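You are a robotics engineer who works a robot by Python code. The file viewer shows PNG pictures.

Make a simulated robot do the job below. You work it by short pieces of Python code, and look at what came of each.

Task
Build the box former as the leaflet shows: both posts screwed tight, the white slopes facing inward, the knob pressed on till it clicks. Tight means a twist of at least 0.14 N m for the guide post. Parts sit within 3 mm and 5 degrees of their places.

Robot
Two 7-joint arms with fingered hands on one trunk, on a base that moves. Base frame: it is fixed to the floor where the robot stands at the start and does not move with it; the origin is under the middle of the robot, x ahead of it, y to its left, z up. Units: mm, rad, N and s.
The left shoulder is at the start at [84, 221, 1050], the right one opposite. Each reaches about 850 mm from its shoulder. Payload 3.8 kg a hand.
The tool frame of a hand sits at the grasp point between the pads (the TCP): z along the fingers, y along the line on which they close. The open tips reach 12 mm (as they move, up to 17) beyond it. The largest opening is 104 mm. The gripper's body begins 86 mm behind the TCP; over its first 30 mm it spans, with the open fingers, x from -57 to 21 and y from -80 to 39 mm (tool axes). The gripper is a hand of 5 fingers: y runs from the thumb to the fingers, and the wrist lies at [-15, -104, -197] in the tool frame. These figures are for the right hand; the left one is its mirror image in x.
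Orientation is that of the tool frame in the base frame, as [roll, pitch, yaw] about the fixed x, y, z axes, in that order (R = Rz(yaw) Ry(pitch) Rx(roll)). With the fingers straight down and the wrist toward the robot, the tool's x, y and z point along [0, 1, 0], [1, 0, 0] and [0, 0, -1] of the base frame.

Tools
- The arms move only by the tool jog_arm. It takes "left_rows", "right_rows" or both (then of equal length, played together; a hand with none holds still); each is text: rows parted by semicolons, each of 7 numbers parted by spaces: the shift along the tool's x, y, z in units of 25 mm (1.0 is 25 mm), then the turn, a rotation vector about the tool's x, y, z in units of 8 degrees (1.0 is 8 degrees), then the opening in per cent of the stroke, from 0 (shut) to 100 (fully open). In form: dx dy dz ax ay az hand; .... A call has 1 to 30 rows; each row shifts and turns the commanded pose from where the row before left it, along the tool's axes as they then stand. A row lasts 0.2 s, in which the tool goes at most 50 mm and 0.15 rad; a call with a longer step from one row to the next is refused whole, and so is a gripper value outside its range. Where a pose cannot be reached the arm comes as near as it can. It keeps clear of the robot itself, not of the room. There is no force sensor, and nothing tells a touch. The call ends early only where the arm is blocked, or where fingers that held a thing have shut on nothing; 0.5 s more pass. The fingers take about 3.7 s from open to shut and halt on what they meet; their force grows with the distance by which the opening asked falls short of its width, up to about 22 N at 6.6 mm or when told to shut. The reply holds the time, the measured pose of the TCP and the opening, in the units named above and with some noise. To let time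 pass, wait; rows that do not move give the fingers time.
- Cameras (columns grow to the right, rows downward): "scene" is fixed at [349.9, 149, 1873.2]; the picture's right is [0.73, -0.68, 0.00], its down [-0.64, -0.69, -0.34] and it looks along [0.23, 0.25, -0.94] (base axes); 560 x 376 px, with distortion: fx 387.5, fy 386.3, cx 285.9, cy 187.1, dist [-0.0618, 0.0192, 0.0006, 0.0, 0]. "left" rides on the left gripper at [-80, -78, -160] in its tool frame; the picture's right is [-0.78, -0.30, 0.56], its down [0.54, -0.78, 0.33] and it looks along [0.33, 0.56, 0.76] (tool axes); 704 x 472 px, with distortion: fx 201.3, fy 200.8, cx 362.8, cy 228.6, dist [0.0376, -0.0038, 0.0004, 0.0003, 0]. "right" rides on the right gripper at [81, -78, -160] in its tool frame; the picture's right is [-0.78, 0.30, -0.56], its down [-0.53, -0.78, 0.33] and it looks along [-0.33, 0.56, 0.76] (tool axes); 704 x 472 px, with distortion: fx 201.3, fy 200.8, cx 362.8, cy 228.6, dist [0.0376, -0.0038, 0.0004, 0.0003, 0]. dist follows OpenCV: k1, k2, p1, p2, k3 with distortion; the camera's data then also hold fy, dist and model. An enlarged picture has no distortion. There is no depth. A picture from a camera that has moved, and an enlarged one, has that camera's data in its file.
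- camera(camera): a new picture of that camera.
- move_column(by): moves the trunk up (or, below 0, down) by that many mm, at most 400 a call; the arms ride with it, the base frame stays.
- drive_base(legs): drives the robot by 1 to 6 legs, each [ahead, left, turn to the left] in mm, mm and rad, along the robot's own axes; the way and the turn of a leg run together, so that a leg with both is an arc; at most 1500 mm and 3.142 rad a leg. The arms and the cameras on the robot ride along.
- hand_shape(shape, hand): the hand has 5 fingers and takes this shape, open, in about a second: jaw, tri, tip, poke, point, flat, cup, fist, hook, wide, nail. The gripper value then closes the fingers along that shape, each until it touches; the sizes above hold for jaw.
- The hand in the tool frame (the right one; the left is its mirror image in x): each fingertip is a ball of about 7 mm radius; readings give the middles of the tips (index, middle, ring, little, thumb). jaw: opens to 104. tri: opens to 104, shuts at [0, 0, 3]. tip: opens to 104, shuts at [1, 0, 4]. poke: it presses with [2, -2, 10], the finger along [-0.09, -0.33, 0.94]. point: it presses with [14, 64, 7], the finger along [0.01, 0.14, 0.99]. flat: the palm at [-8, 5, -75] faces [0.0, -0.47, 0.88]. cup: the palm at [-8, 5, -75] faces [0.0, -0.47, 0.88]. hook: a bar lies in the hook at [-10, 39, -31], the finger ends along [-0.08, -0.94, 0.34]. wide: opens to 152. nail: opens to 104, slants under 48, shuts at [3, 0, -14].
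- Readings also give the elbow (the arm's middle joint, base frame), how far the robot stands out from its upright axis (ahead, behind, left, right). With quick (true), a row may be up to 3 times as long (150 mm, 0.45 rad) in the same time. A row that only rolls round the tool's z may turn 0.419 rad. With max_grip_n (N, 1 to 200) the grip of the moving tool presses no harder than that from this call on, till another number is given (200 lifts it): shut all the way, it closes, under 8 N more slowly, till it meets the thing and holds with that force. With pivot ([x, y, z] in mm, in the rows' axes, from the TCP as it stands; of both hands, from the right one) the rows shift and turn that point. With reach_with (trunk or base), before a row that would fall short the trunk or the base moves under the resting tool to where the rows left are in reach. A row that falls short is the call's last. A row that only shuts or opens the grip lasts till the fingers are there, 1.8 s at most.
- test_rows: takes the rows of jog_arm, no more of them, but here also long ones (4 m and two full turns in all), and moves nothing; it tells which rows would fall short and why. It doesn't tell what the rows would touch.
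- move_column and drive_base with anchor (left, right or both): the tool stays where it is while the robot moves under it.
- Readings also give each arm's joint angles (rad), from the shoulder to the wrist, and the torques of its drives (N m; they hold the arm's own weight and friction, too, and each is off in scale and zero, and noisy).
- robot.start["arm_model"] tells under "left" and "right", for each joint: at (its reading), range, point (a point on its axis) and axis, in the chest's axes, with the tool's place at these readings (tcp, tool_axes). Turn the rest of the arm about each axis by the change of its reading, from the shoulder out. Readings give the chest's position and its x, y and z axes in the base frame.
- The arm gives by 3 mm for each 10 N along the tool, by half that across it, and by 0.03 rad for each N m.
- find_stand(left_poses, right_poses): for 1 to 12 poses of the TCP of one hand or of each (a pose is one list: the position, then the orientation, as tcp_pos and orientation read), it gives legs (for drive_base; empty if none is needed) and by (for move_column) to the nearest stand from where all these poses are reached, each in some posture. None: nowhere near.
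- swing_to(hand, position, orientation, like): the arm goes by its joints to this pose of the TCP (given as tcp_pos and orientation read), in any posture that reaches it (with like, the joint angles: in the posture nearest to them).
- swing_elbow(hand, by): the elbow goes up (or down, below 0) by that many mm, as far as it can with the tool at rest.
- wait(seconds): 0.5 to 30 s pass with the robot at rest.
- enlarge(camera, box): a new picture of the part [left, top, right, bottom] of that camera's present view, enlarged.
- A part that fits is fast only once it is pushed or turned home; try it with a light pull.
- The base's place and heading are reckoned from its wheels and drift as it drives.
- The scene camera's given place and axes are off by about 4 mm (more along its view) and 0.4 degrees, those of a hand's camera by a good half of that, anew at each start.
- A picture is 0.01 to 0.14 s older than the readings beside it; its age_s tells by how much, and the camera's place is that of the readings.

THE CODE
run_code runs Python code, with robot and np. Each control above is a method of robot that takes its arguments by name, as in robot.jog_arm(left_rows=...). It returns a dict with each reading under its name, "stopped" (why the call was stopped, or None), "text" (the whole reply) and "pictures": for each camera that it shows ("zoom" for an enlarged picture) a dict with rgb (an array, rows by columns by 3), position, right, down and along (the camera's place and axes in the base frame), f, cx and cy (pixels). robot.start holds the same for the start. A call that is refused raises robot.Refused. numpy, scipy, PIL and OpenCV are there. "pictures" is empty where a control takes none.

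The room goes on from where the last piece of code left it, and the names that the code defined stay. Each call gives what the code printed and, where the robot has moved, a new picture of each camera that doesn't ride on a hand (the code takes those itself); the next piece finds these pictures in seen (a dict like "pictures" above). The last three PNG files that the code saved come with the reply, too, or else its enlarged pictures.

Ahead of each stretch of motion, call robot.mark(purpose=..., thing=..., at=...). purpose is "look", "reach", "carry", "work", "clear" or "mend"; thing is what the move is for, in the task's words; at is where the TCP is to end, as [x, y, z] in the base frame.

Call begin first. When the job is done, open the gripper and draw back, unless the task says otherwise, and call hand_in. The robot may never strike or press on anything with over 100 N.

Request:
begin()

```text
The code runs in /workdir/runs/start0.
time: 0.0
left_tcp_pos: [390.3, 376.4, 1070.9]
left_orientation: [3.139, -0.001, 1.571]
left_width: 103.7
left_shape: jaw
left_fingertips: [[-6.1, 58.1, 2.6], [10.9, 59.5, 4.4], [27.9, 60.1, -0.4], [43.0, 57.2, -18.6], [-0.3, -59.1, 2.4]]
left_joint angles: [0.581, 1.326, 0.606, 2.168, 1.525, -1.923, 0.476]
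left_joint torques: [5.57, 9.55, 4.65, -0.38, -0.4, 0.8, 0.1]
left_elbow: [125.2, 509.9, 1006.9]
right_tcp_pos: [431.7, -4.3, 1003.2]
right_orientation: [-3.141, -0.001, 1.569]
right_width: 103.8
right_shape: jaw
right_fingertips: [[6.0, 57.8, 3.5], [-11.0, 58.3, 3.5], [-27.9, 59.0, 0.1], [-43.2, 57.8, -19.4], [-0.7, -58.8, 1.7]]
right_joint angles: [1.84, 0.424, -1.089, 2.145, 1.147, -2.011, 1.482]
right_joint torques: [12.2, 0.09, 6.07, -0.94, -0.68, 0.08, 0.02]
right_elbow: [361.8, -315.9, 1066.3]
trunk travel left (down, up): [-140.0, 317.0]
robot x, y, heading: [-2.3, -1.1, 0.003]
stands out: [507.0, 316.0, 579.0, 383.0]
chest position: [44.7, -0.4, 1059.5]
chest axes: [[0.9659, 0.0, -0.259], [0.0, 1.0, -0.0001], [0.259, 0.0001, 0.9659]]
at 0 s; pictures: scene
```

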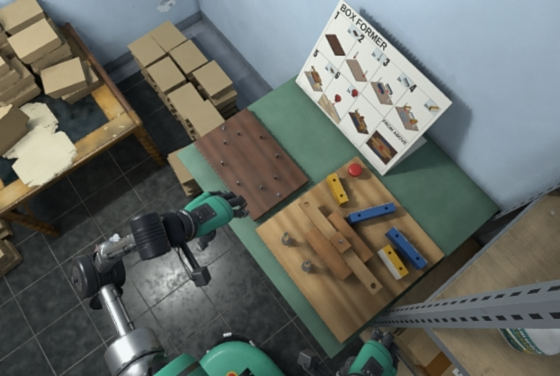

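```python
from PIL import Image
import json
def sv(p,name):
    Image.fromarray(np.asarray(p['rgb']).astype(np.uint8)).save(name)
r=robot.enlarge(camera='scene',box=[290,0,460,180]); z1=r['pictures']['zoom']; sv(z1,'a.png'); print(z1['rgb'].shape, r['text'])
r=robot.enlarge(camera='scene',box=[250,150,450,350]); z2=r['pictures']['zoom']; sv(z2,'b.png')
r=robot.enlarge(camera='scene',box=[185,100,320,230]); z3=r['pictures']['zoom']; sv(z3,'c.png')
print({k:v for k,v in z1.items() if k!='rgb'})
print({k:v for k,v in robot.start.items() if k not in('pictures','text')})
print({k:v for k,v in robot.start['pictures']['scene'].items() if k!='rgb'})
```

```text
(375, 560, 3) 2.02 times; it has an f, cx and cy of its own
{'position': array([ 349.9,  149. , 1873.2]), 'right': array([ 0.7297, -0.6838,  0.    ]), 'down': array([-0.6432, -0.6865, -0.3391]), 'along': array([ 0.2319,  0.2475, -0.9407]), 'f': 784.5, 'cx': 95.1, 'cy': 389.8, 'age_s': 0.106}
{'stopped': None, 'time': 0.0, 'left_tcp_pos': [390.3, 376.4, 1070.9], 'left_orientation': [3.139, -0.001, 1.571], 'left_width': 103.7, 'left_shape': 'jaw', 'left_fingertips': [[-6.1, 58.1, 2.6], [10.9, 59.5, 4.4], [27.9, 60.1, -0.4], [43.0, 57.2, -18.6], [-0.3, -59.1, 2.4]], 'left_joint angles': [0.581, 1.326, 0.606, 2.168, 1.525, -1.923, 0.476], 'left_joint torques': [5.57, 9.55, 4.65, -0.38, -0.4, 0.8, 0.1], 'left_elbow': [125.2, 509.9, 1006.9], 'right_tcp_pos': [431.7, -4.3, 1003.2], 'right_orientation': [-3.141, -0.001, 1.569], 'right_width': 103.8, 'right_shape': 'jaw', 'right_fingertips': [[6.0, 57.8, 3.5], [-11.0, 58.3, 3.5], [-27.9, 59.0, 0.1], [-43.2, 57.8, -19.4], [-0.7, -58.8, 1.7]], 'right_joint angles': [1.84, 0.424, -1.089, 2.145, 1.147, -2.011, 1.482], 'right_joint torques': [12.2, 0.09, 6.07, -0.94, -0.68, 0.08, 0.02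], 'right_elbow': [361.8, -315.9, 1066.3], 'trunk travel left (down, up)': [-140.0, 317.0], 'robot x, y, heading': [-2.3, -1.1, 0.003], 'stands out': [507.0, 316.0, 579.0, 383.0], 'chest position': [44.7, -0.4, 1059.5], 'chest axes': [[0.9659, 0.0, -0.259], [0.0, 1.0, -0.0001], [0.259, 0.0001, 0.9659]], 'arm_model': {'left': {'at': [0.58172, 1.32558, 0.60598, 2.16787, 1.52507, -1.92265, 0.47717], 'range': [[-1.15192, 2.96706], [-0.40143, 2.56563], [-2.56563, 2.56563], [0.03491, 2.51327], [-2.86234, 2.86234], [-2.00713, 2.00713], [-3.00197, 3.00197]], 'point': [[39.7, 152.0, 0.2], [39.7, 221.0, 0.2], [51.3, 306.0, -17.5], [89.9, 508.4, -32.0], [124.9, 489.1, 69.5], [178.8, 393.0, 263.4], [222.2, 392.9, 229.5]], 'axis': [[0.0, -1.0, -0.0001], [0.8354, 0.0, 0.5496], [-0.1334, -0.9701, 0.2027], [0.9141, -0.1995, -0.353], [-0.2416, 0.4312, -0.8693], [-0.2834, -0.8881, -0.3618], [-0.7879, 0.0007, 0.6158]], 'slides': [False, False, False, False, False, False, False], 'tcp': [330.7, 377.8, 99.9], 'tool_axes': [[0.0007, 1.0, -0.0002], [0.966, -0.0006, 0.2587], [0.2587, -0.0003, -0.966]]}, 'right': {'at': [1.83993, 0.42359, -1.08961, 2.14501, 1.14738, -2.0101, 1.48266], 'range': [[-1.15192, 2.96706], [-0.40143, 2.56563], [-2.56563, 2.56563], [0.03491, 2.51327], [-2.86234, 2.86234], [-2.00713, 2.00713], [-3.00197, 3.00197]], 'point': [[39.7, -152.2, 0.2], [39.7, -221.2, 0.2], [116.7, -257.2, 21.4], [303.0, -317.3, 87.1], [298.5, -219.9, 135.9], [234.8, -18.8, 208.2], [278.1, -18.8, 174.3]], 'axis': [[0.0, -1.0, -0.0001], [0.2661, 0.0001, -0.964], [0.8788, -0.411, 0.2425], [-0.4192, -0.4221, 0.8038], [-0.2858, 0.9017, 0.3244], [0.6134, -0.0879, 0.7849], [0.7879, -0.0003, -0.6158]], 'slides': [False, False, False, False, False, False, False], 'tcp': [386.7, -3.9, 44.7], 'tool_axes':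 [[0.0001, 1.0, -0.0003], [0.966, -0.0001, 0.2587], [0.2587, -0.0003, -0.966]]}}}
{'position': array([ 349.9,  149. , 1873.2]), 'right': array([ 0.7297, -0.6838,  0.    ]), 'down': array([-0.6432, -0.6865, -0.3391]), 'along': array([ 0.2319,  0.2475, -0.9407]), 'f': 387.5, 'cx': 285.9, 'cy': 187.1, 'fy': 386.3, 'dist': array([-0.0618,  0.0192,  0.0006,  0.    ,  0.    ]), 'model': 'radial', 'age_s': 0.106}
at 0 s; pictures: a.png, b.png, c.png
```

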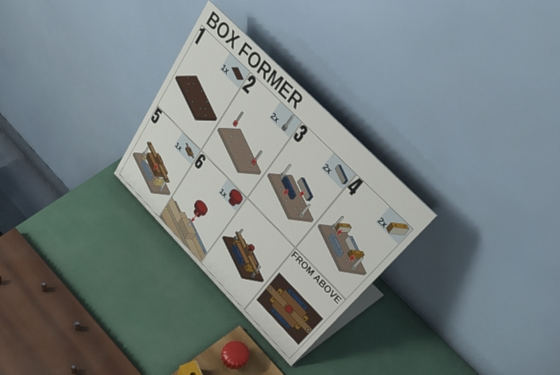

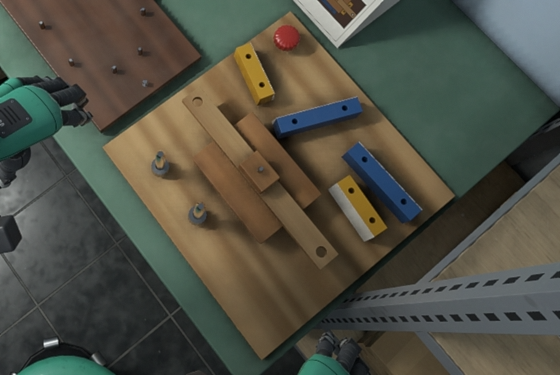

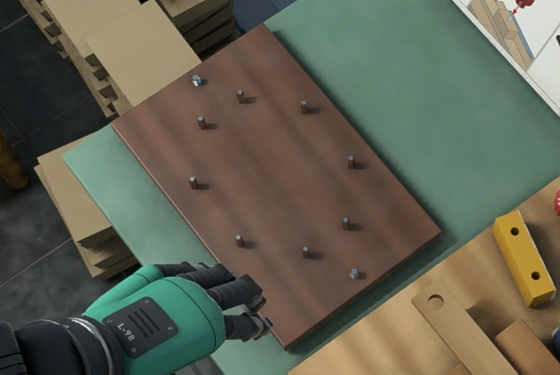

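```python
import cv2
def zoom(cam,cx,cy,w=93):
    H=376/560 if cam=='scene' else 472/704
    h=w*H
    r=robot.enlarge(camera=cam,box=[int(round(cx-w/2)),int(round(cy-h/2)),int(round(cx+w/2)),int(round(cy+h/2))])
    return r['pictures']['zoom']
def ray(p,u,v):
    f=p['f']; fy=p.get('fy',f)
    if 'dist' in p and p['dist'] is not None:
        K=np.array([[f,0,p['cx']],[0,fy,p['cy']],[0,0,1.]])
        x,y=cv2.undistortPoints(np.array([[[u,v]]],float),K,np.array(p['dist'],float))[0,0]
    else:
        x=(u-p['cx'])/f; y=(v-p['cy'])/fy
    d=x*np.array(p['right'])+y*np.array(p['down'])+np.array(p['along'])
    return np.array(p['position'],float),d/np.linalg.norm(d)
def onz(p,u,v,z):
    o,d=ray(p,u,v); return o+d*(z-o[2])/d[2]
def proj(p,P):
    P=np.asarray(P,float); sh=P.shape[:-1]; Q=P.reshape(-1,3)-np.array(p['position'])
    x=Q@np.array(p['right']); y=Q@np.array(p['down']); z=Q@np.array(p['along'])
    x=x/z;y=y/z
    if 'dist' in p and p['dist'] is not None:
        k1,k2,p1,p2,k3=p['dist']; r2=x*x+y*y; s=1+k1*r2+k2*r2**2+k3*r2**3
        x,y=x*s+2*p1*x*y+p2*(r2+2*x*x), y*s+p1*(r2+2*y*y)+2*p2*x*y
    return np.stack([x*p['f']+p['cx'],y*p.get('fy',p['f'])+p['cy']],-1).reshape(sh+(2,))
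def mosaic(pics,G):
    acc=np.zeros(G.shape[:2]+(3,));w=np.zeros(G.shape[:2])
    for p in pics:
        uv=proj(p,G).astype(np.float32); h,wd=p['rgb'].shape[:2]
        im=cv2.remap(np.asarray(p['rgb']).astype(np.float32),uv[...,0],uv[...,1],cv2.INTER_CUBIC)
        m=np.clip(np.minimum(np.minimum(uv[...,0]-2,wd-3-uv[...,0]),np.minimum(uv[...,1]-2,h-3-uv[...,1])),0,30)
        m*=((G-np.array(p['position']))@np.array(p['along'])>0)
        acc+=im*m[...,None]; w+=m
    return np.clip(acc/np.maximum(w,1e-6)[...,None],0,255).astype(np.uint8)
L=[zoom('scene',cx,cy) for cx,cy in [(340,32),(340,70),(350,110),(400,70),(410,110),(390,145)]]
# rectify by homography of corners in z1
src=np.float32([[209,0],[437,215],[293,365],[114,173]])
W,H=1500,1060
Hm=cv2.getPerspectiveTransform(np.float32([[0,0],[W,0],[W,H],[0,H]]),src)
g=np.stack(np.meshgrid(np.arange(W),np.arange(H)),-1).astype(np.float32)
uv=cv2.perspectiveTransform(g,Hm)
G=z1['position']+1000*(((uv[...,0]-z1['cx'])/z1['f'])[...,None]*z1['right']+((uv[...,1]-z1['cy'])/z1['f'])[...,None]*z1['down']+z1['along'])
leafG=G
Image.fromarray(mosaic(L,G)).save('a.png')
print(L[0]['f'])
```

```text
2245.9
at 0 s; pictures: a.png
```

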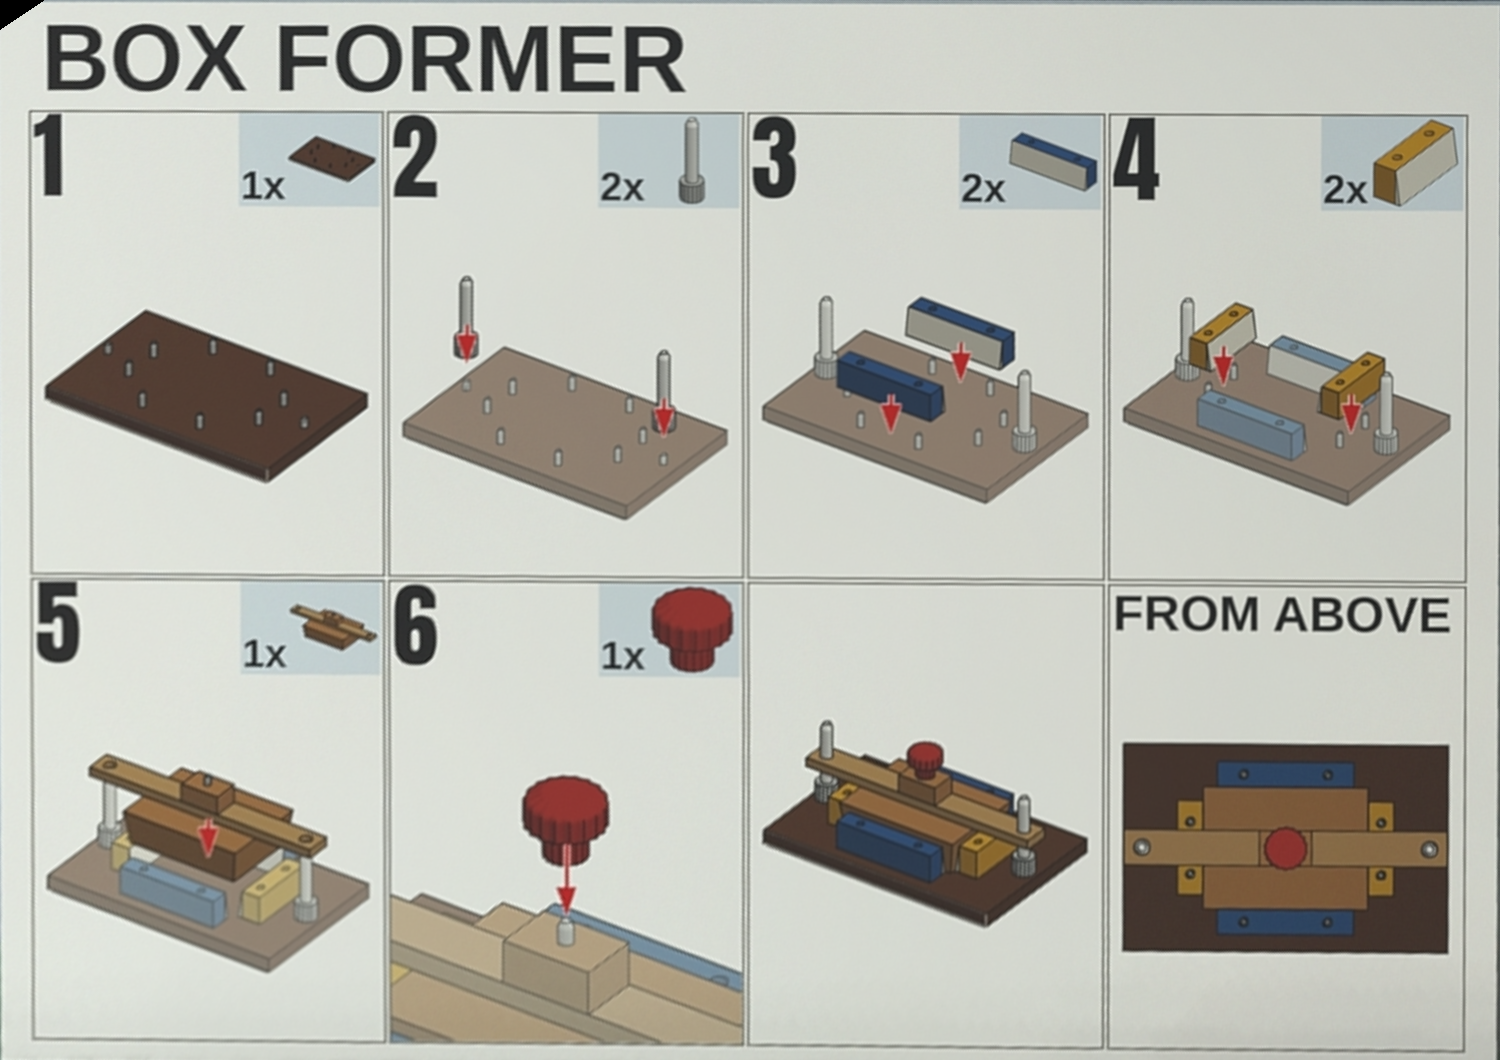

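```python
cl=robot.camera(camera='left')['pictures']['left']; cr=robot.camera(camera='right')['pictures']['right']
def up(p,name,s=2):
    im=p['rgb'] if isinstance(p,dict) else p
    Image.fromarray(cv2.resize(np.asarray(im).astype(np.uint8),None,fx=s,fy=s,interpolation=cv2.INTER_CUBIC)).save(name)
up(cl,'a.png');up(cr,'b.png')
for c in (cl,cr): print({k:v for k,v in c.items() if k!='rgb'})
S0=[zoom('scene',cx,cy) for cy in (125,175,225,275,325) for cx in (215,295,375,455)]
def topview(pics,z,x0,x1,y0,y1,s):
    ys=y1-np.arange(int((y1-y0)*s))/s; xs=x1-np.arange(int((x1-x0)*s))/s
    Y,X=np.meshgrid(ys,xs); return mosaic(pics,np.stack([X,Y,np.full_like(X,z)],-1))
Image.fromarray(topview(S0,850,250,1000,-100,800,1.8)).save('c.png')
```

```text
{'position': array([ 313.2,  297.2, 1229.3]), 'right': array([-0.2977, -0.7759, -0.5562]), 'down': array([-0.7766,  0.5356, -0.3316]), 'along': array([ 0.5552,  0.3332, -0.7621]), 'f': 201.3, 'cx': 362.8, 'cy': 228.6, 'fy': 200.8, 'dist': array([ 0.0376, -0.0038,  0.0004,  0.0003,  0.    ]), 'model': 'radial', 'age_s': 0.052}
{'position': array([ 353.8,   76.9, 1162.7]), 'right': array([ 0.2948, -0.7751,  0.5588]), 'down': array([-0.7775, -0.5345, -0.3315]), 'along': array([ 0.5557, -0.3367, -0.7602]), 'f': 201.3, 'cx': 362.8, 'cy': 228.6, 'fy': 200.8, 'dist': array([ 0.0376, -0.0038,  0.0004,  0.0003,  0.    ]), 'model': 'radial', 'age_s': 0.041}
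at 0 s; pictures: a.png, b.png, c.png
```

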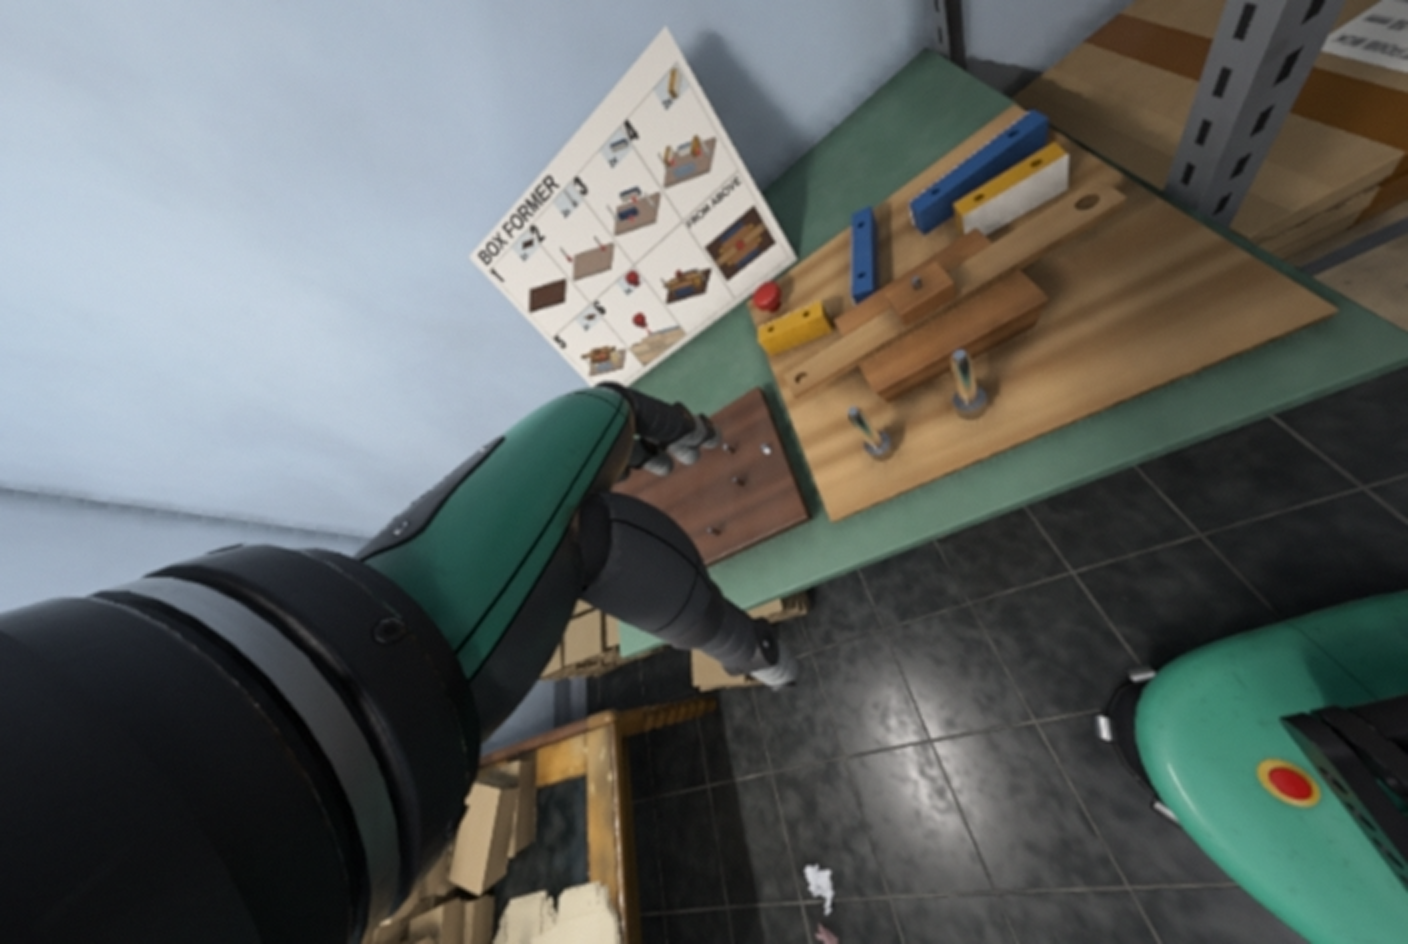

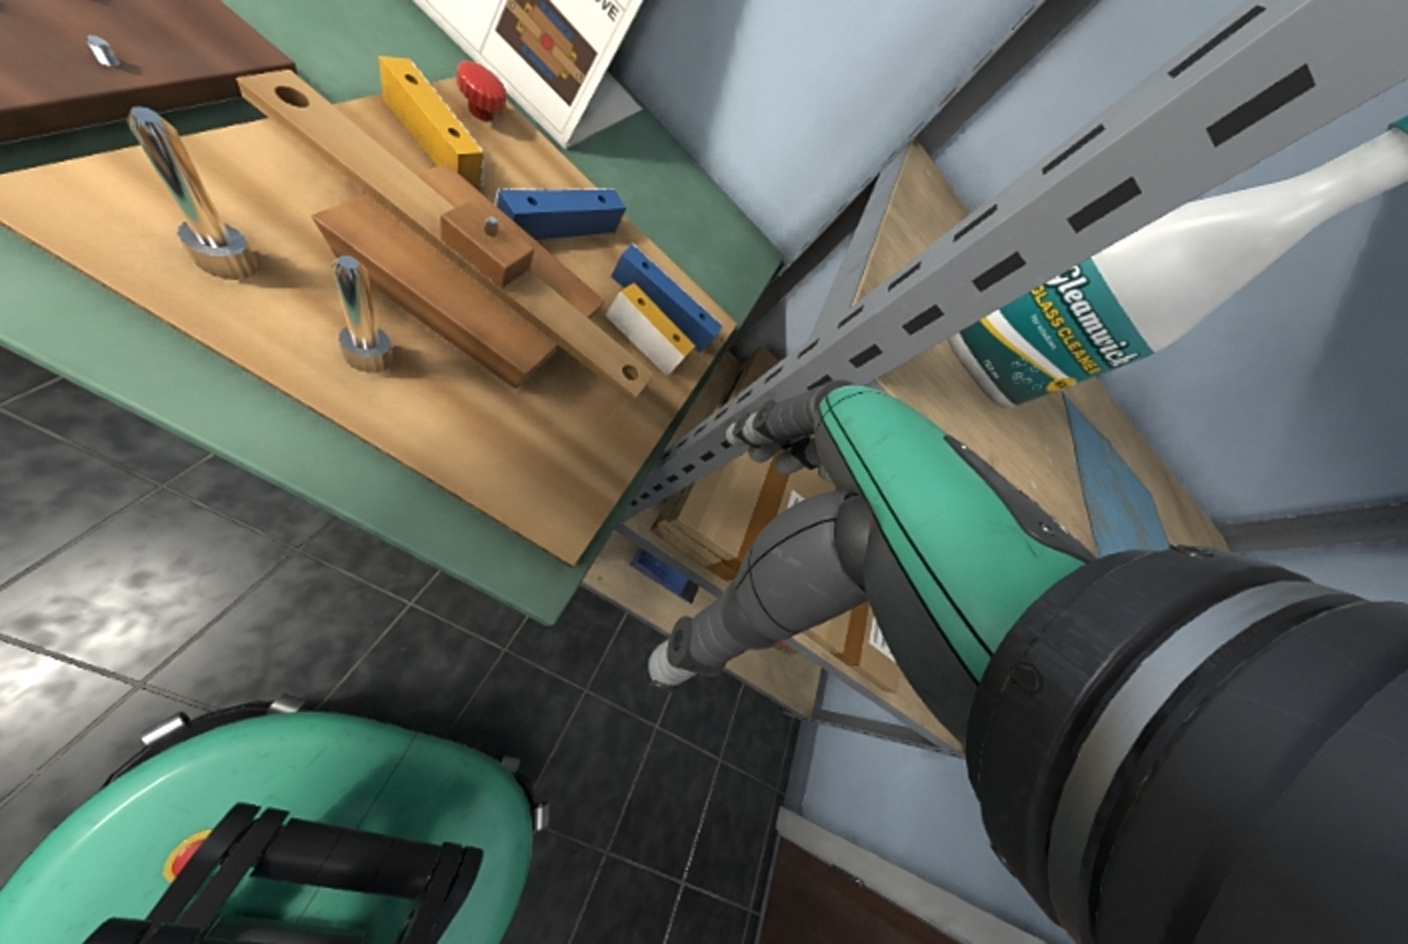

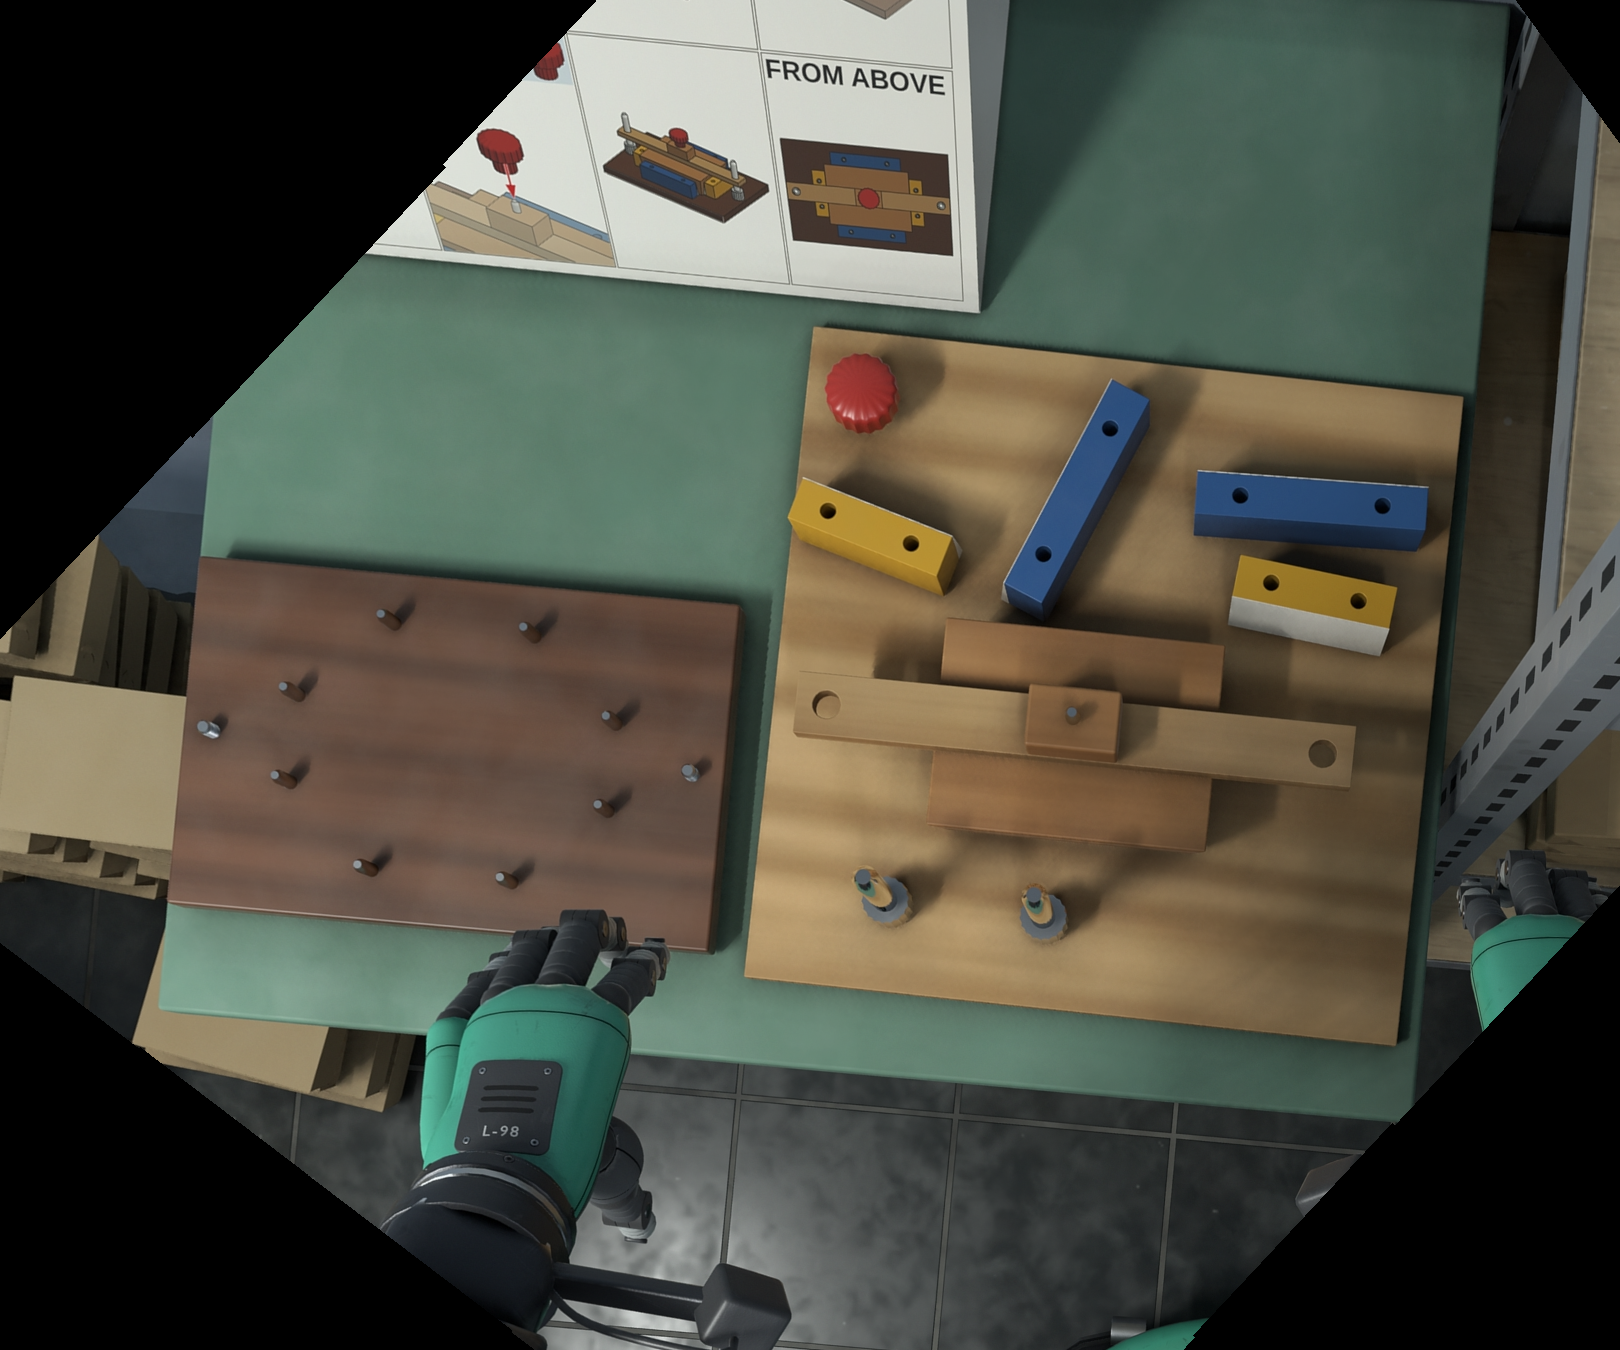

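```python
L0=[zoom('left',cx,cy,117) for cy in (85,150,215,280) for cx in (360,460,560,645)]
R0=[zoom('right',cx,cy,117) for cy in (39,104,169,234,299) for cx in (59,159,259,359)]
print(L0[0]['rgb'].shape,L0[0]['f'])
Image.fromarray(topview(L0,850,250,1000,-100,800,1.8)).save('a.png')
Image.fromarray(topview(R0,850,250,1000,-100,800,1.8)).save('b.png')
```

```text
(474, 704, 3) 1237.0
at 0 s; pictures: a.png, b.png
```

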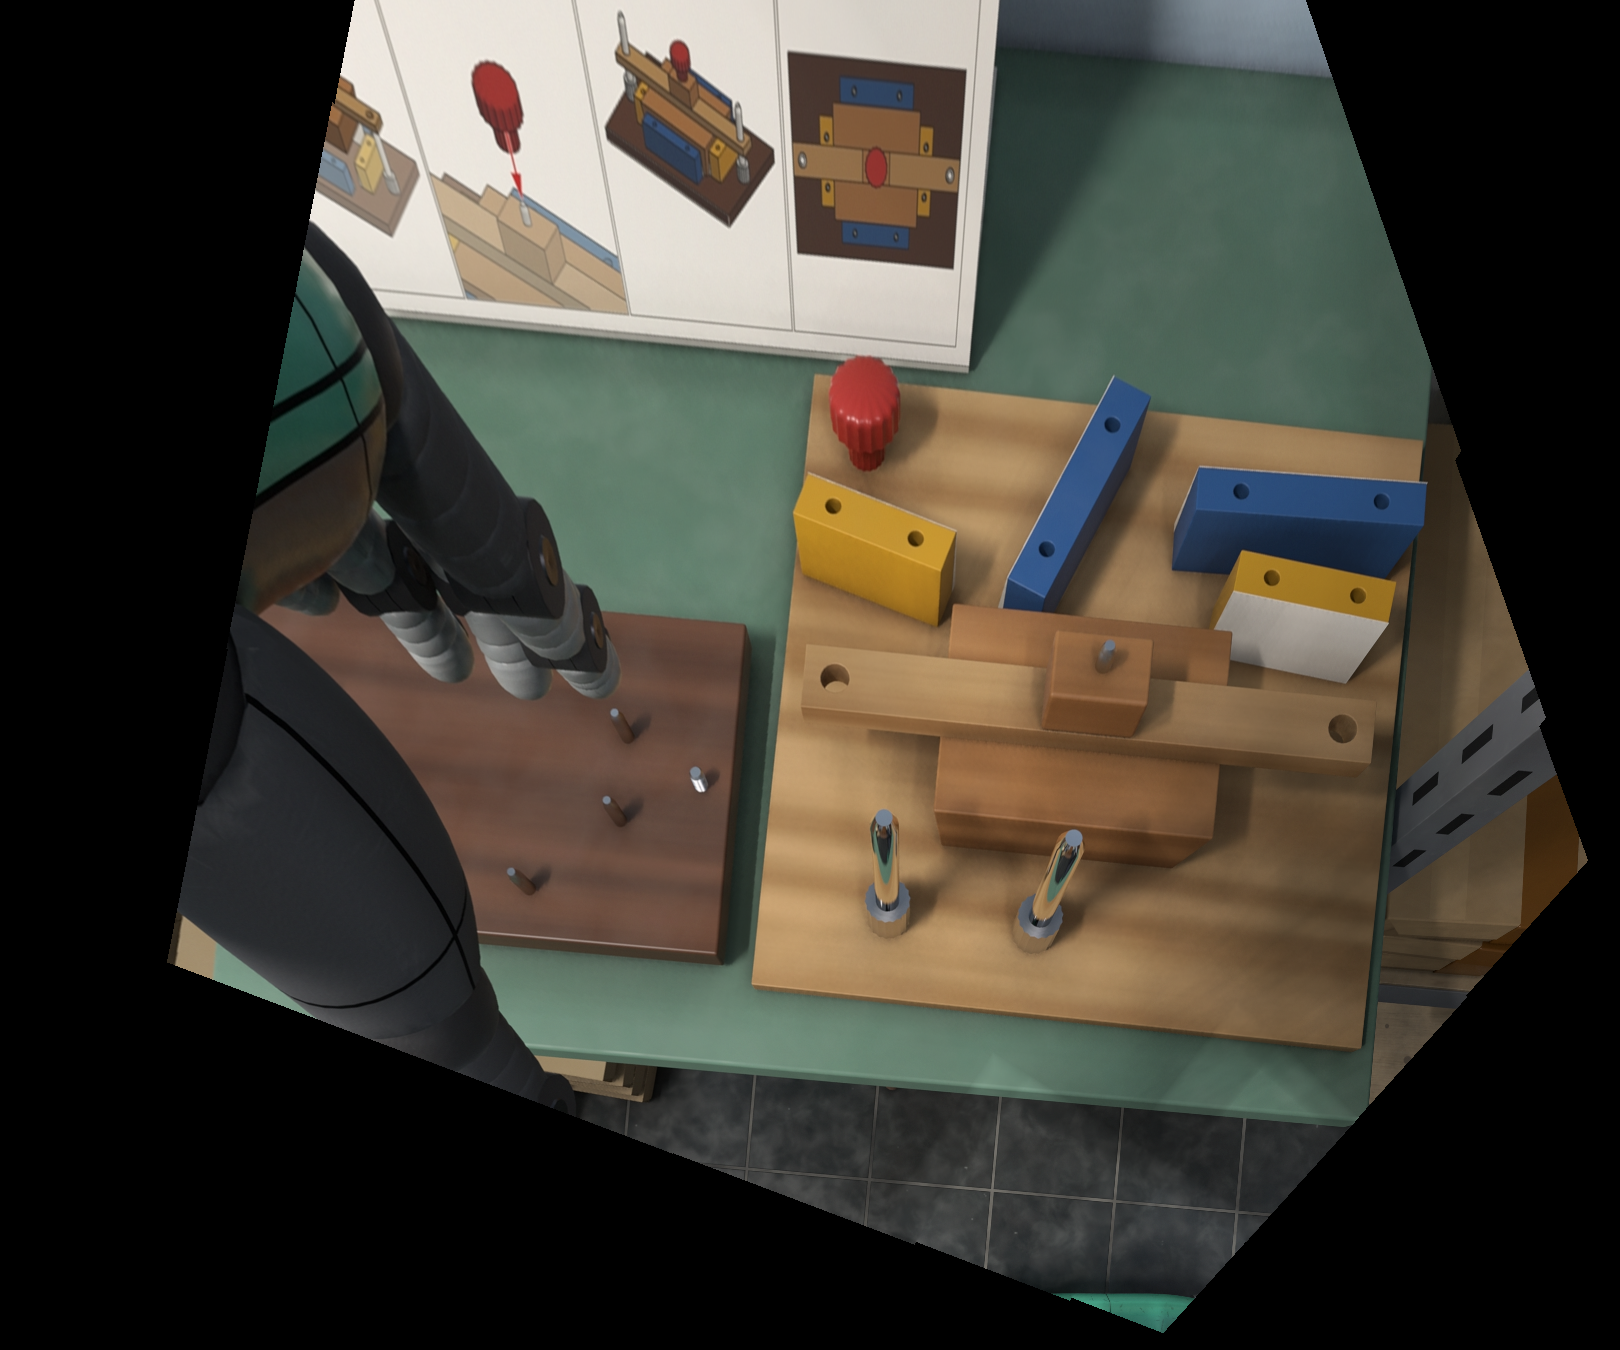

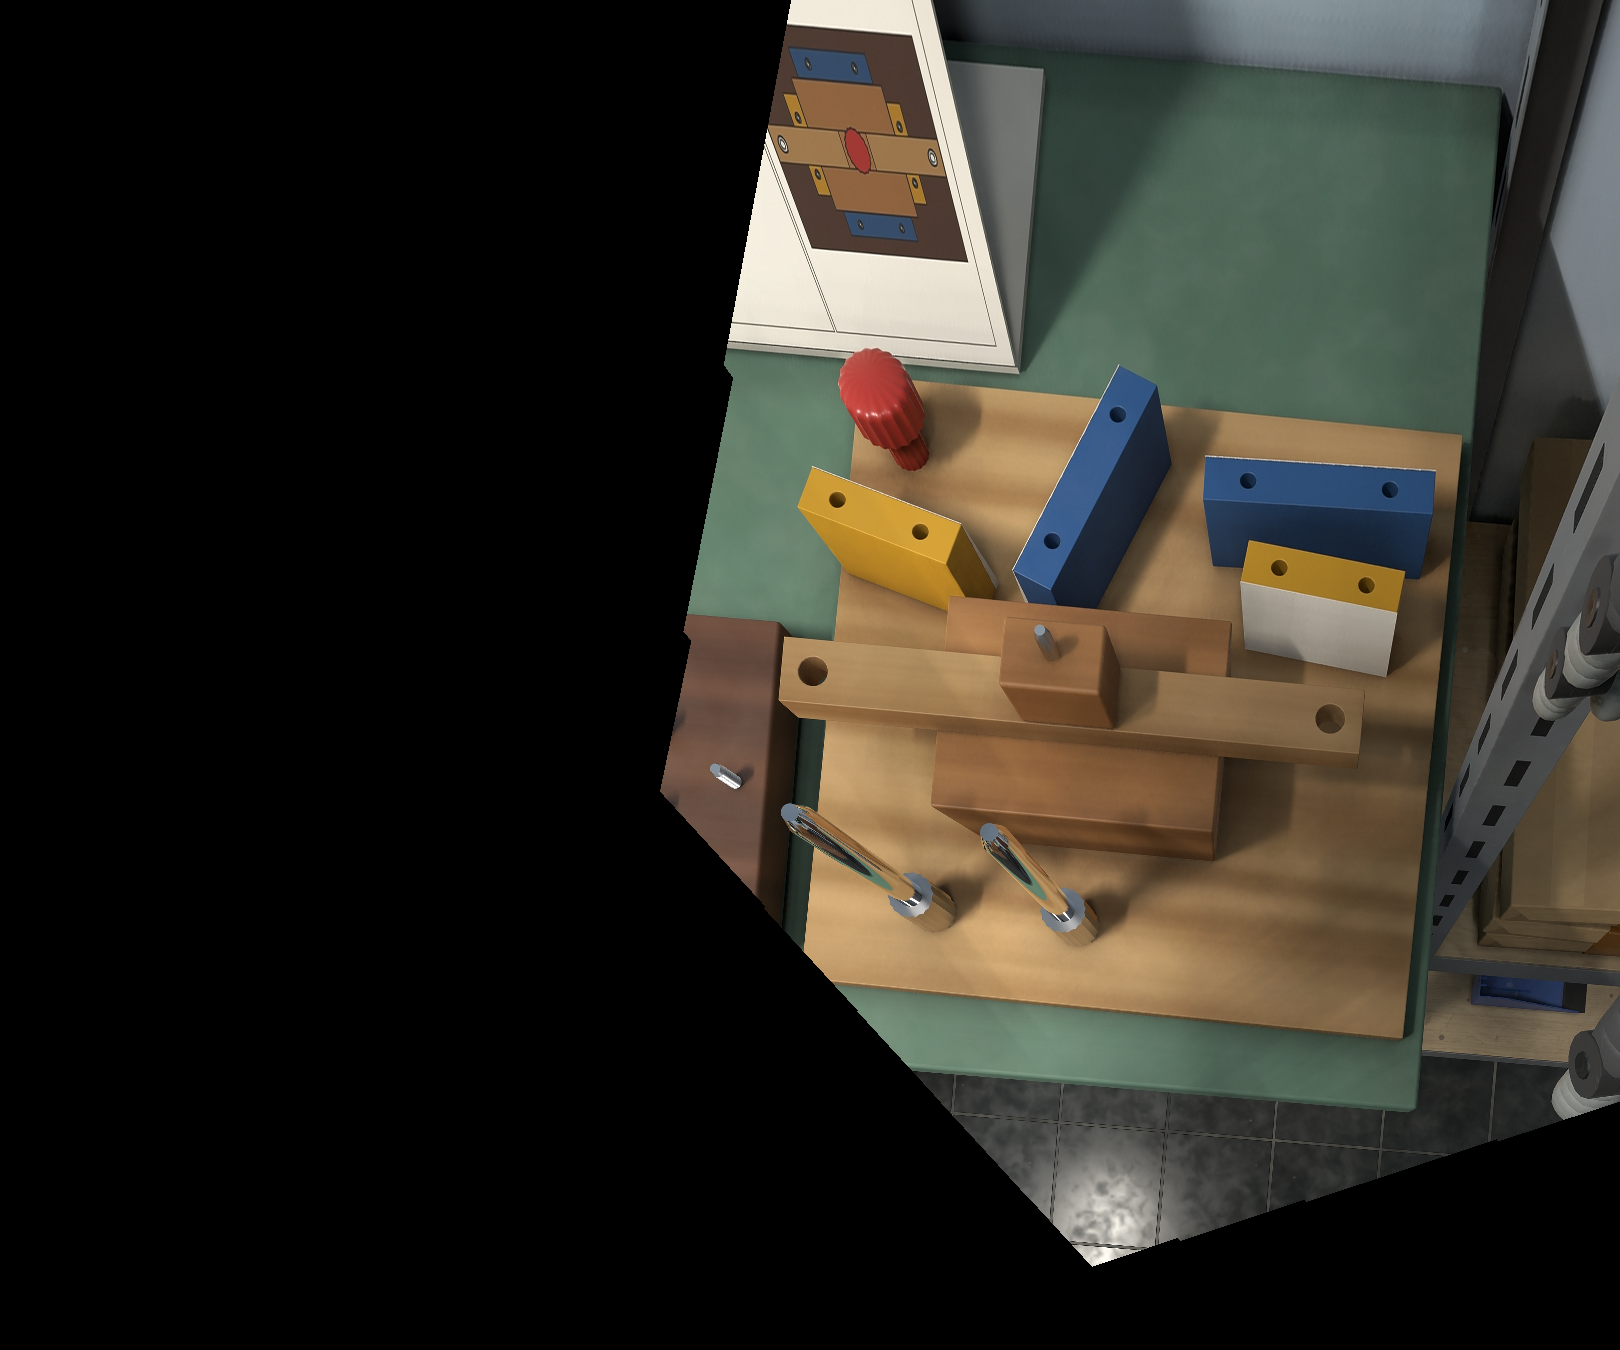

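```python
from scipy.spatial.transform import Rotation as Rot
from scipy.optimize import least_squares
from scipy import ndimage as ndi
np.set_printoptions(precision=2,suppress=True,linewidth=160)
for S in (S0,L0,R0):
    print(np.std([p['position'] for p in S],0),np.std([p['along'] for p in S],0)*1000,[ (p['f'],p['cx'],p['cy'],p['rgb'].shape) for p in S[:3]], S[0].keys())
def px2w(u,v,z=850): return np.array([1000-v/1.8,800-u/1.8,z])
F={ # scene,left,right
'y1a':[(828,511),(833,506),(837,499)],'y1b':[(911,544),(916,538),(920,532)],
'b1a':[(1110,428),(1112,424),(1117,414)],'b1b':[(1043,554),(1046,549),(1052,541)],
'b2a':[(1240,495),(1241,491),(1248,481)],'b2b':[(1382,506),(1381,501),(1390,490)],
'y2a':[(1271,582),(1272,577),(1279,567)],'y2b':[(1358,601),(1357,595),(1366,585)],
'pa':[(826,705),(835,678),(813,671)],'pb':[(1323,754),(1342,728),(1330,718)],
'ppin':[(1071,713),(1109,646),(1040,631)],
'post1':[(863,877),(883,818),(790,812)],'post2':[(1034,894),(1074,838),(989,832)],
'studR':[(688,770),(696,773),(716,770)],
'tr_nr':[(1396,1044),(1361,1047),(1403,1037)],'tr_fr':[(1463,397),(1422,440),(1462,436)],
'tr_nl':[(745,976),(752,985),None],'tr_fl':[(814,327),(815,375),None],
'pinRf':[(606,714),(615,712),None],'pinRn':[(598,804),(607,800),None],'pinNr':[(500,877),(512,872),None],
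'bd_fr':[(739,605),(745,625),(780,623)],'bd_nr':[(708,949),(717,951),None],
'knob':[(861,391),(865,392),(874,384)],
'tab_nr':[(1412,1119),(1366,1124),(1415,1108)],
}
def tri(rays):
    A=np.zeros((3,3));b=np.zeros(3)
    for o,d in rays:
        M=np.eye(3)-np.outer(d,d);A+=M;b+=M@o
    P=np.linalg.solve(A,b)
    return P,[np.linalg.norm(np.cross(P-o,d)) for o,d in rays]
C=[np.mean([p['position'] for p in S],0) for S in (S0,L0,R0)]
for k,v in F.items():
    rs=[(C[i],(px2w(*q)-C[i])/np.linalg.norm(px2w(*q)-C[i])) for i,q in enumerate(v) if q]
    P,e=tri(rs);print(k,P,np.array(e))
```

```text
[0. 0. 0.] [0. 0. 0.] [(2282.9, 700.9, 557.3, (375, 560, 3)), (2297.1, 225.5, 558.4, (375, 560, 3)), (2272.7, -247.1, 556.2, (375, 560, 3))] dict_keys(['position', 'right', 'down', 'along', 'f', 'cx', 'cy', 'age_s', 'rgb'])
[0. 0. 0.] [0. 0. 0.] [(1237.0, 368.9, 1103.0, (474, 704, 3)), (1251.8, -235.7, 1107.9, (474, 704, 3)), (1247.8, -813.6, 1091.7, (474, 704, 3))] dict_keys(['position', 'right', 'down', 'along', 'f', 'cx', 'cy', 'age_s', 'rgb'])
[0. 0. 0.] [0. 0. 0.] [(1273.0, 2139.2, 1358.5, (474, 704, 3)), (1261.0, 1561.3, 1367.0, (474, 704, 3)), (1243.9, 970.6, 1368.2, (474, 704, 3))] dict_keys(['position', 'right', 'down', 'along', 'f', 'cx', 'cy', 'age_s', 'rgb'])
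y1a [718.34 336.93 850.95] [3.85 0.38 4.18]
y1b [699.68 290.78 851.6 ] [3.77 0.39 4.12]
b1a [762.86 181.38 852.56] [2.44 1.67 3.99]
b1b [693.98 217.98 851.74] [3.34 1.29 4.49]
b2a [725.64 109.6  852.79] [2.23 2.11 4.13]
b2b [719.32  31.83 853.66] [1.81 2.87 4.09]
y2a [677.42  92.61 853.54] [2.29 2.32 4.29]
y2b [667.09  45.1  853.81] [2.2  2.96 4.33]
pa [606.78 334.22 869.75] [4.68 0.35 4.39]
pb [578.79  65.91 873.25] [3.01 2.92 4.68]
ppin [592.84 199.42 906.13] [3.78 1.19 4.66]
post1 [506.96 307.57 911.81] [4.79 0.64 4.28]
post2 [497.48 218.44 912.78] [4.29 0.55 4.33]
studR [578.62 418.17 836.93] [4.68 1.14 3.59]
tr_nr [427.27  18.34 815.56] [5.24 2.3  5.67]
tr_fr [794.43 -17.94 818.29] [1.54 3.14 3.77]
tr_nl [459.55 388.23 832.18] [1.96 1.96]
tr_fl [832.91 352.76 817.67] [1.28 1.28]
pinRf [603.41 460.41 851.24] [2.49 2.49]
pinRn [553.3  464.17 853.07] [2.63 2.63]
pinNr [514.31 518.96 850.03] [3.49 3.49]
bd_fr [674.49 392.13 825.47] [4.34 0.35 4.01]
bd_nr [473.37 405.21 846.05] [2.38 2.38]
knob [786.12 319.1  847.65] [3.75 0.81 4.47]
tab_nr [384.11   7.25 801.83] [4.86 1.23 5.81]
at 0 s; pictures: none, as the robot has not moved
```

```python
AM=robot.start['arm_model']
def rotv(a,t):
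    a=np.asarray(a,float);a=a/np.linalg.norm(a);K=np.array([[0,-a[2],a[1]],[a[2],0,-a[0]],[-a[1],a[0],0]])
    return np.eye(3)+np.sin(t)*K+(1-np.cos(t))*K@K
AMn={h:{k:np.array(v,float) for k,v in AM[h].items()} for h in AM}
def fk(h,q,cp,cR,full=False):
    m=AMn[h];R=cR.copy();t=np.array(cp,float);pts=[];axs=[]
    for i in range(7):
        p=m['point'][i];pts.append(R@p+t);axs.append(R@m['axis'][i])
        Ri=rotv(m['axis'][i],q[i]-m['at'][i]); t=t+R@(p-Ri@p); R=R@Ri
    P=R@m['tcp']+t; Rt=R@m['tool_axes'].T
    return (P,Rt,np.array(pts),np.array(axs)) if full else (P,Rt)
st=robot.start
cp0=np.array(st['chest position']);cR0=np.array(st['chest axes']).T
print(fk('left',st['left_joint angles'],cp0,cR0,True))
def Rdown(yaw):  # yaw deg; 0 = wrist toward robot
    return Rot.from_euler('xyz',[np.pi,0,np.pi/2+np.radians(yaw)]).as_matrix()
def ik(h,P,R,q0,cp,cR,it=60,marg=0.03):
    q=np.array(q0,float);lo=AMn[h]['range'][:,0]+marg;hi=AMn[h]['range'][:,1]-marg
    for k in range(it):
        p,r,pts,axs=fk(h,q,cp,cR,True)
        e=np.r_[(P-p)/300,Rot.from_matrix(R@r.T).as_rotvec()]
        if np.linalg.norm(e)<1e-3: return q,True
        J=np.r_[np.cross(axs,p-pts).T/300,axs.T]
        w=np.ones(7)
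        for _ in range(3):
            Jw=J*w; dq=w*(Jw.T@np.linalg.solve(Jw@Jw.T+1e-3*np.eye(6),e))
            bad=((q<=lo+1e-6)&(dq<0))|((q>=hi-1e-6)&(dq>0))
            if not bad.any():break
            w[bad]=0
        s=min(1,0.3/max(np.abs(dq).max(),1e-9)); q=np.clip(q+s*dq,lo,hi)
    return q,False
def yawrange(h,P,cp,cR,y0=None):
    q0=AMn['left']['at']
    best=None
    for y0 in ([0,-40,40] if y0 is None else [y0]):
        q,ok=ik(h,np.array(P,float),Rdown(y0),AMn[h]['at'],cp,cR,150)
        if ok: break
    else: return None
    out=[]
    for sg in(-1,1):
        qq=q.copy();y=y0
        while abs(y)<250:
            q2,ok=ik(h,np.array(P,float),Rdown(y+sg*10),qq,cp,cR)
            if not ok:break
            qq=q2;y+=sg*10
        out.append(y)
    return out
pts={'studR':(578,418,905),'studL':(603,690,905),'post1':(507,308,895),'post2':(497,218,895),'y1':(709,314,840),'b1':(728,200,840),'b2':(722,70,840),'y2':(672,69,840),'knob':(786,319,840),'Bfar':(660,548,850),'Bnear':(520,560,850),'YR':(582,465,850),'YL':(598,645,850)}
import time
t=time.time()
for dy,dz in [(0,0),(0,150),(0,280),(350,150),(350,280)]:
  for h in (['left'] if dy==0 else ['left','right']):
    print(dy,dz,h,{k:yawrange(h,v,cp0+[0,dy,dz],cR0) for k,v in pts.items()},round(time.time()-t))
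```

```text
(array([ 389.91,  377.51, 1070.1 ]), array([[ 0.,  1., -0.],
       [ 1., -0.,  0.],
       [ 0., -0., -1.]]), array([[  83.1 ,  151.6 , 1049.4 ],
       [  83.1 ,  220.6 , 1049.39],
       [  89.69,  305.61, 1029.31],
       [ 123.18,  508.02, 1005.34],
       [ 183.33,  488.69, 1094.27],
       [ 285.74,  392.53, 1267.49],
       [ 318.84,  392.46, 1223.47]]), array([[-0.  , -1.  ,  0.  ],
       [ 0.95,  0.  ,  0.31],
       [-0.08, -0.97,  0.23],
       [ 0.79, -0.2 , -0.58],
       [-0.46,  0.43, -0.78],
       [-0.37, -0.89, -0.28],
       [-0.6 ,  0.  ,  0.8 ]]))
0 0 left {'studR': [-110, 150], 'studL': [20, 80], 'post1': [-190, 140], 'post2': [-210, 130], 'y1': [-50, 50], 'b1': [-30, 0], 'b2': None, 'y2': None, 'knob': None, 'Bfar': [-20, 100], 'Bnear': [-80, 170], 'YR': [-90, 150], 'YL': [-10, 100]} 1
0 150 left {'studR': [-100, 160], 'studL': [20, 80], 'post1': [-200, 110], 'post2': [-220, 90], 'y1': [-50, 80], 'b1': [-50, 60], 'b2': [-50, 40], 'y2': [-80, 70], 'knob': None, 'Bfar': [-10, 80], 'Bnear': [-60, 160], 'YR': [-70, 140], 'YL': [0, 90]} 2
0 280 left {'studR': [-80, 140], 'studL': None, 'post1': [-190, 200], 'post2': [-210, 120], 'y1': [-10, 50], 'b1': [-10, 30], 'b2': None, 'y2': [-50, 40], 'knob': None, 'Bfar': None, 'Bnear': [-30, 130], 'YR': [-50, 110], 'YL': None} 3
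350 150 left {'studR': [-160, 140], 'studL': [-110, 150], 'post1': [-220, 110], 'post2': [-150, 60], 'y1': [-50, 20], 'b1': None, 'b2': None, 'y2': None, 'knob': None, 'Bfar': [-90, 100], 'Bnear': [-210, 100], 'YR': [-150, 90], 'YL': [-120, 150]} 4
350 150 right {'studR': [-70, 130], 'studL': None, 'post1': [-100, 230], 'post2': [-100, 230], 'y1': [-40, 60], 'b1': [-60, 50], 'b2': [-70, 40], 'y2': [-100, 70], 'knob': None, 'Bfar': None, 'Bnear': [-10, 110], 'YR': [-40, 110], 'YL': None} 5
350 280 left {'studR': [-130, 110], 'studL': [-90, 130], 'post1': [-150, 100], 'post2': [-130, 50], 'y1': None, 'b1': None, 'b2': None, 'y2': None, 'knob': None, 'Bfar': [-60, 70], 'Bnear': [-190, 180], 'YR': [-110, 100], 'YL': [-80, 120]} 6
350 280 right {'studR': [-60, 110], 'studL': None, 'post1': [-110, 210], 'post2': [-110, 220], 'y1': [0, 20], 'b1': [-20, 10], 'b2': [-40, 10], 'y2': [-70, 40], 'knob': None, 'Bfar': None, 'Bnear': [10, 80], 'YR': [-20, 80], 'YL': None} 7
at 0 s; pictures: none, as the robot has not moved
```

```python
up(robot.start['pictures']['scene'],'a.png',2.5)
za=zoom('scene',460,300,200); up(za,'b.png',2)
zb=zoom('left',600,75,210); up(zb,'c.png',1.6)
```

```text
Traceback (most recent call last):
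  File "code7", line 3, in <module>
    zb=zoom('left',600,75,210); up(zb,'c.png',1.6)
  File "code2", line 5, in zoom
    r=robot.enlarge(camera=cam,box=[int(round(cx-w/2)),int(round(cy-h/2)),int(round(cx+w/2)),int(round(cy+h/2))])
Refused: 705 is not a number from 0 to 704
at 0 s; pictures: a.png, b.png
```

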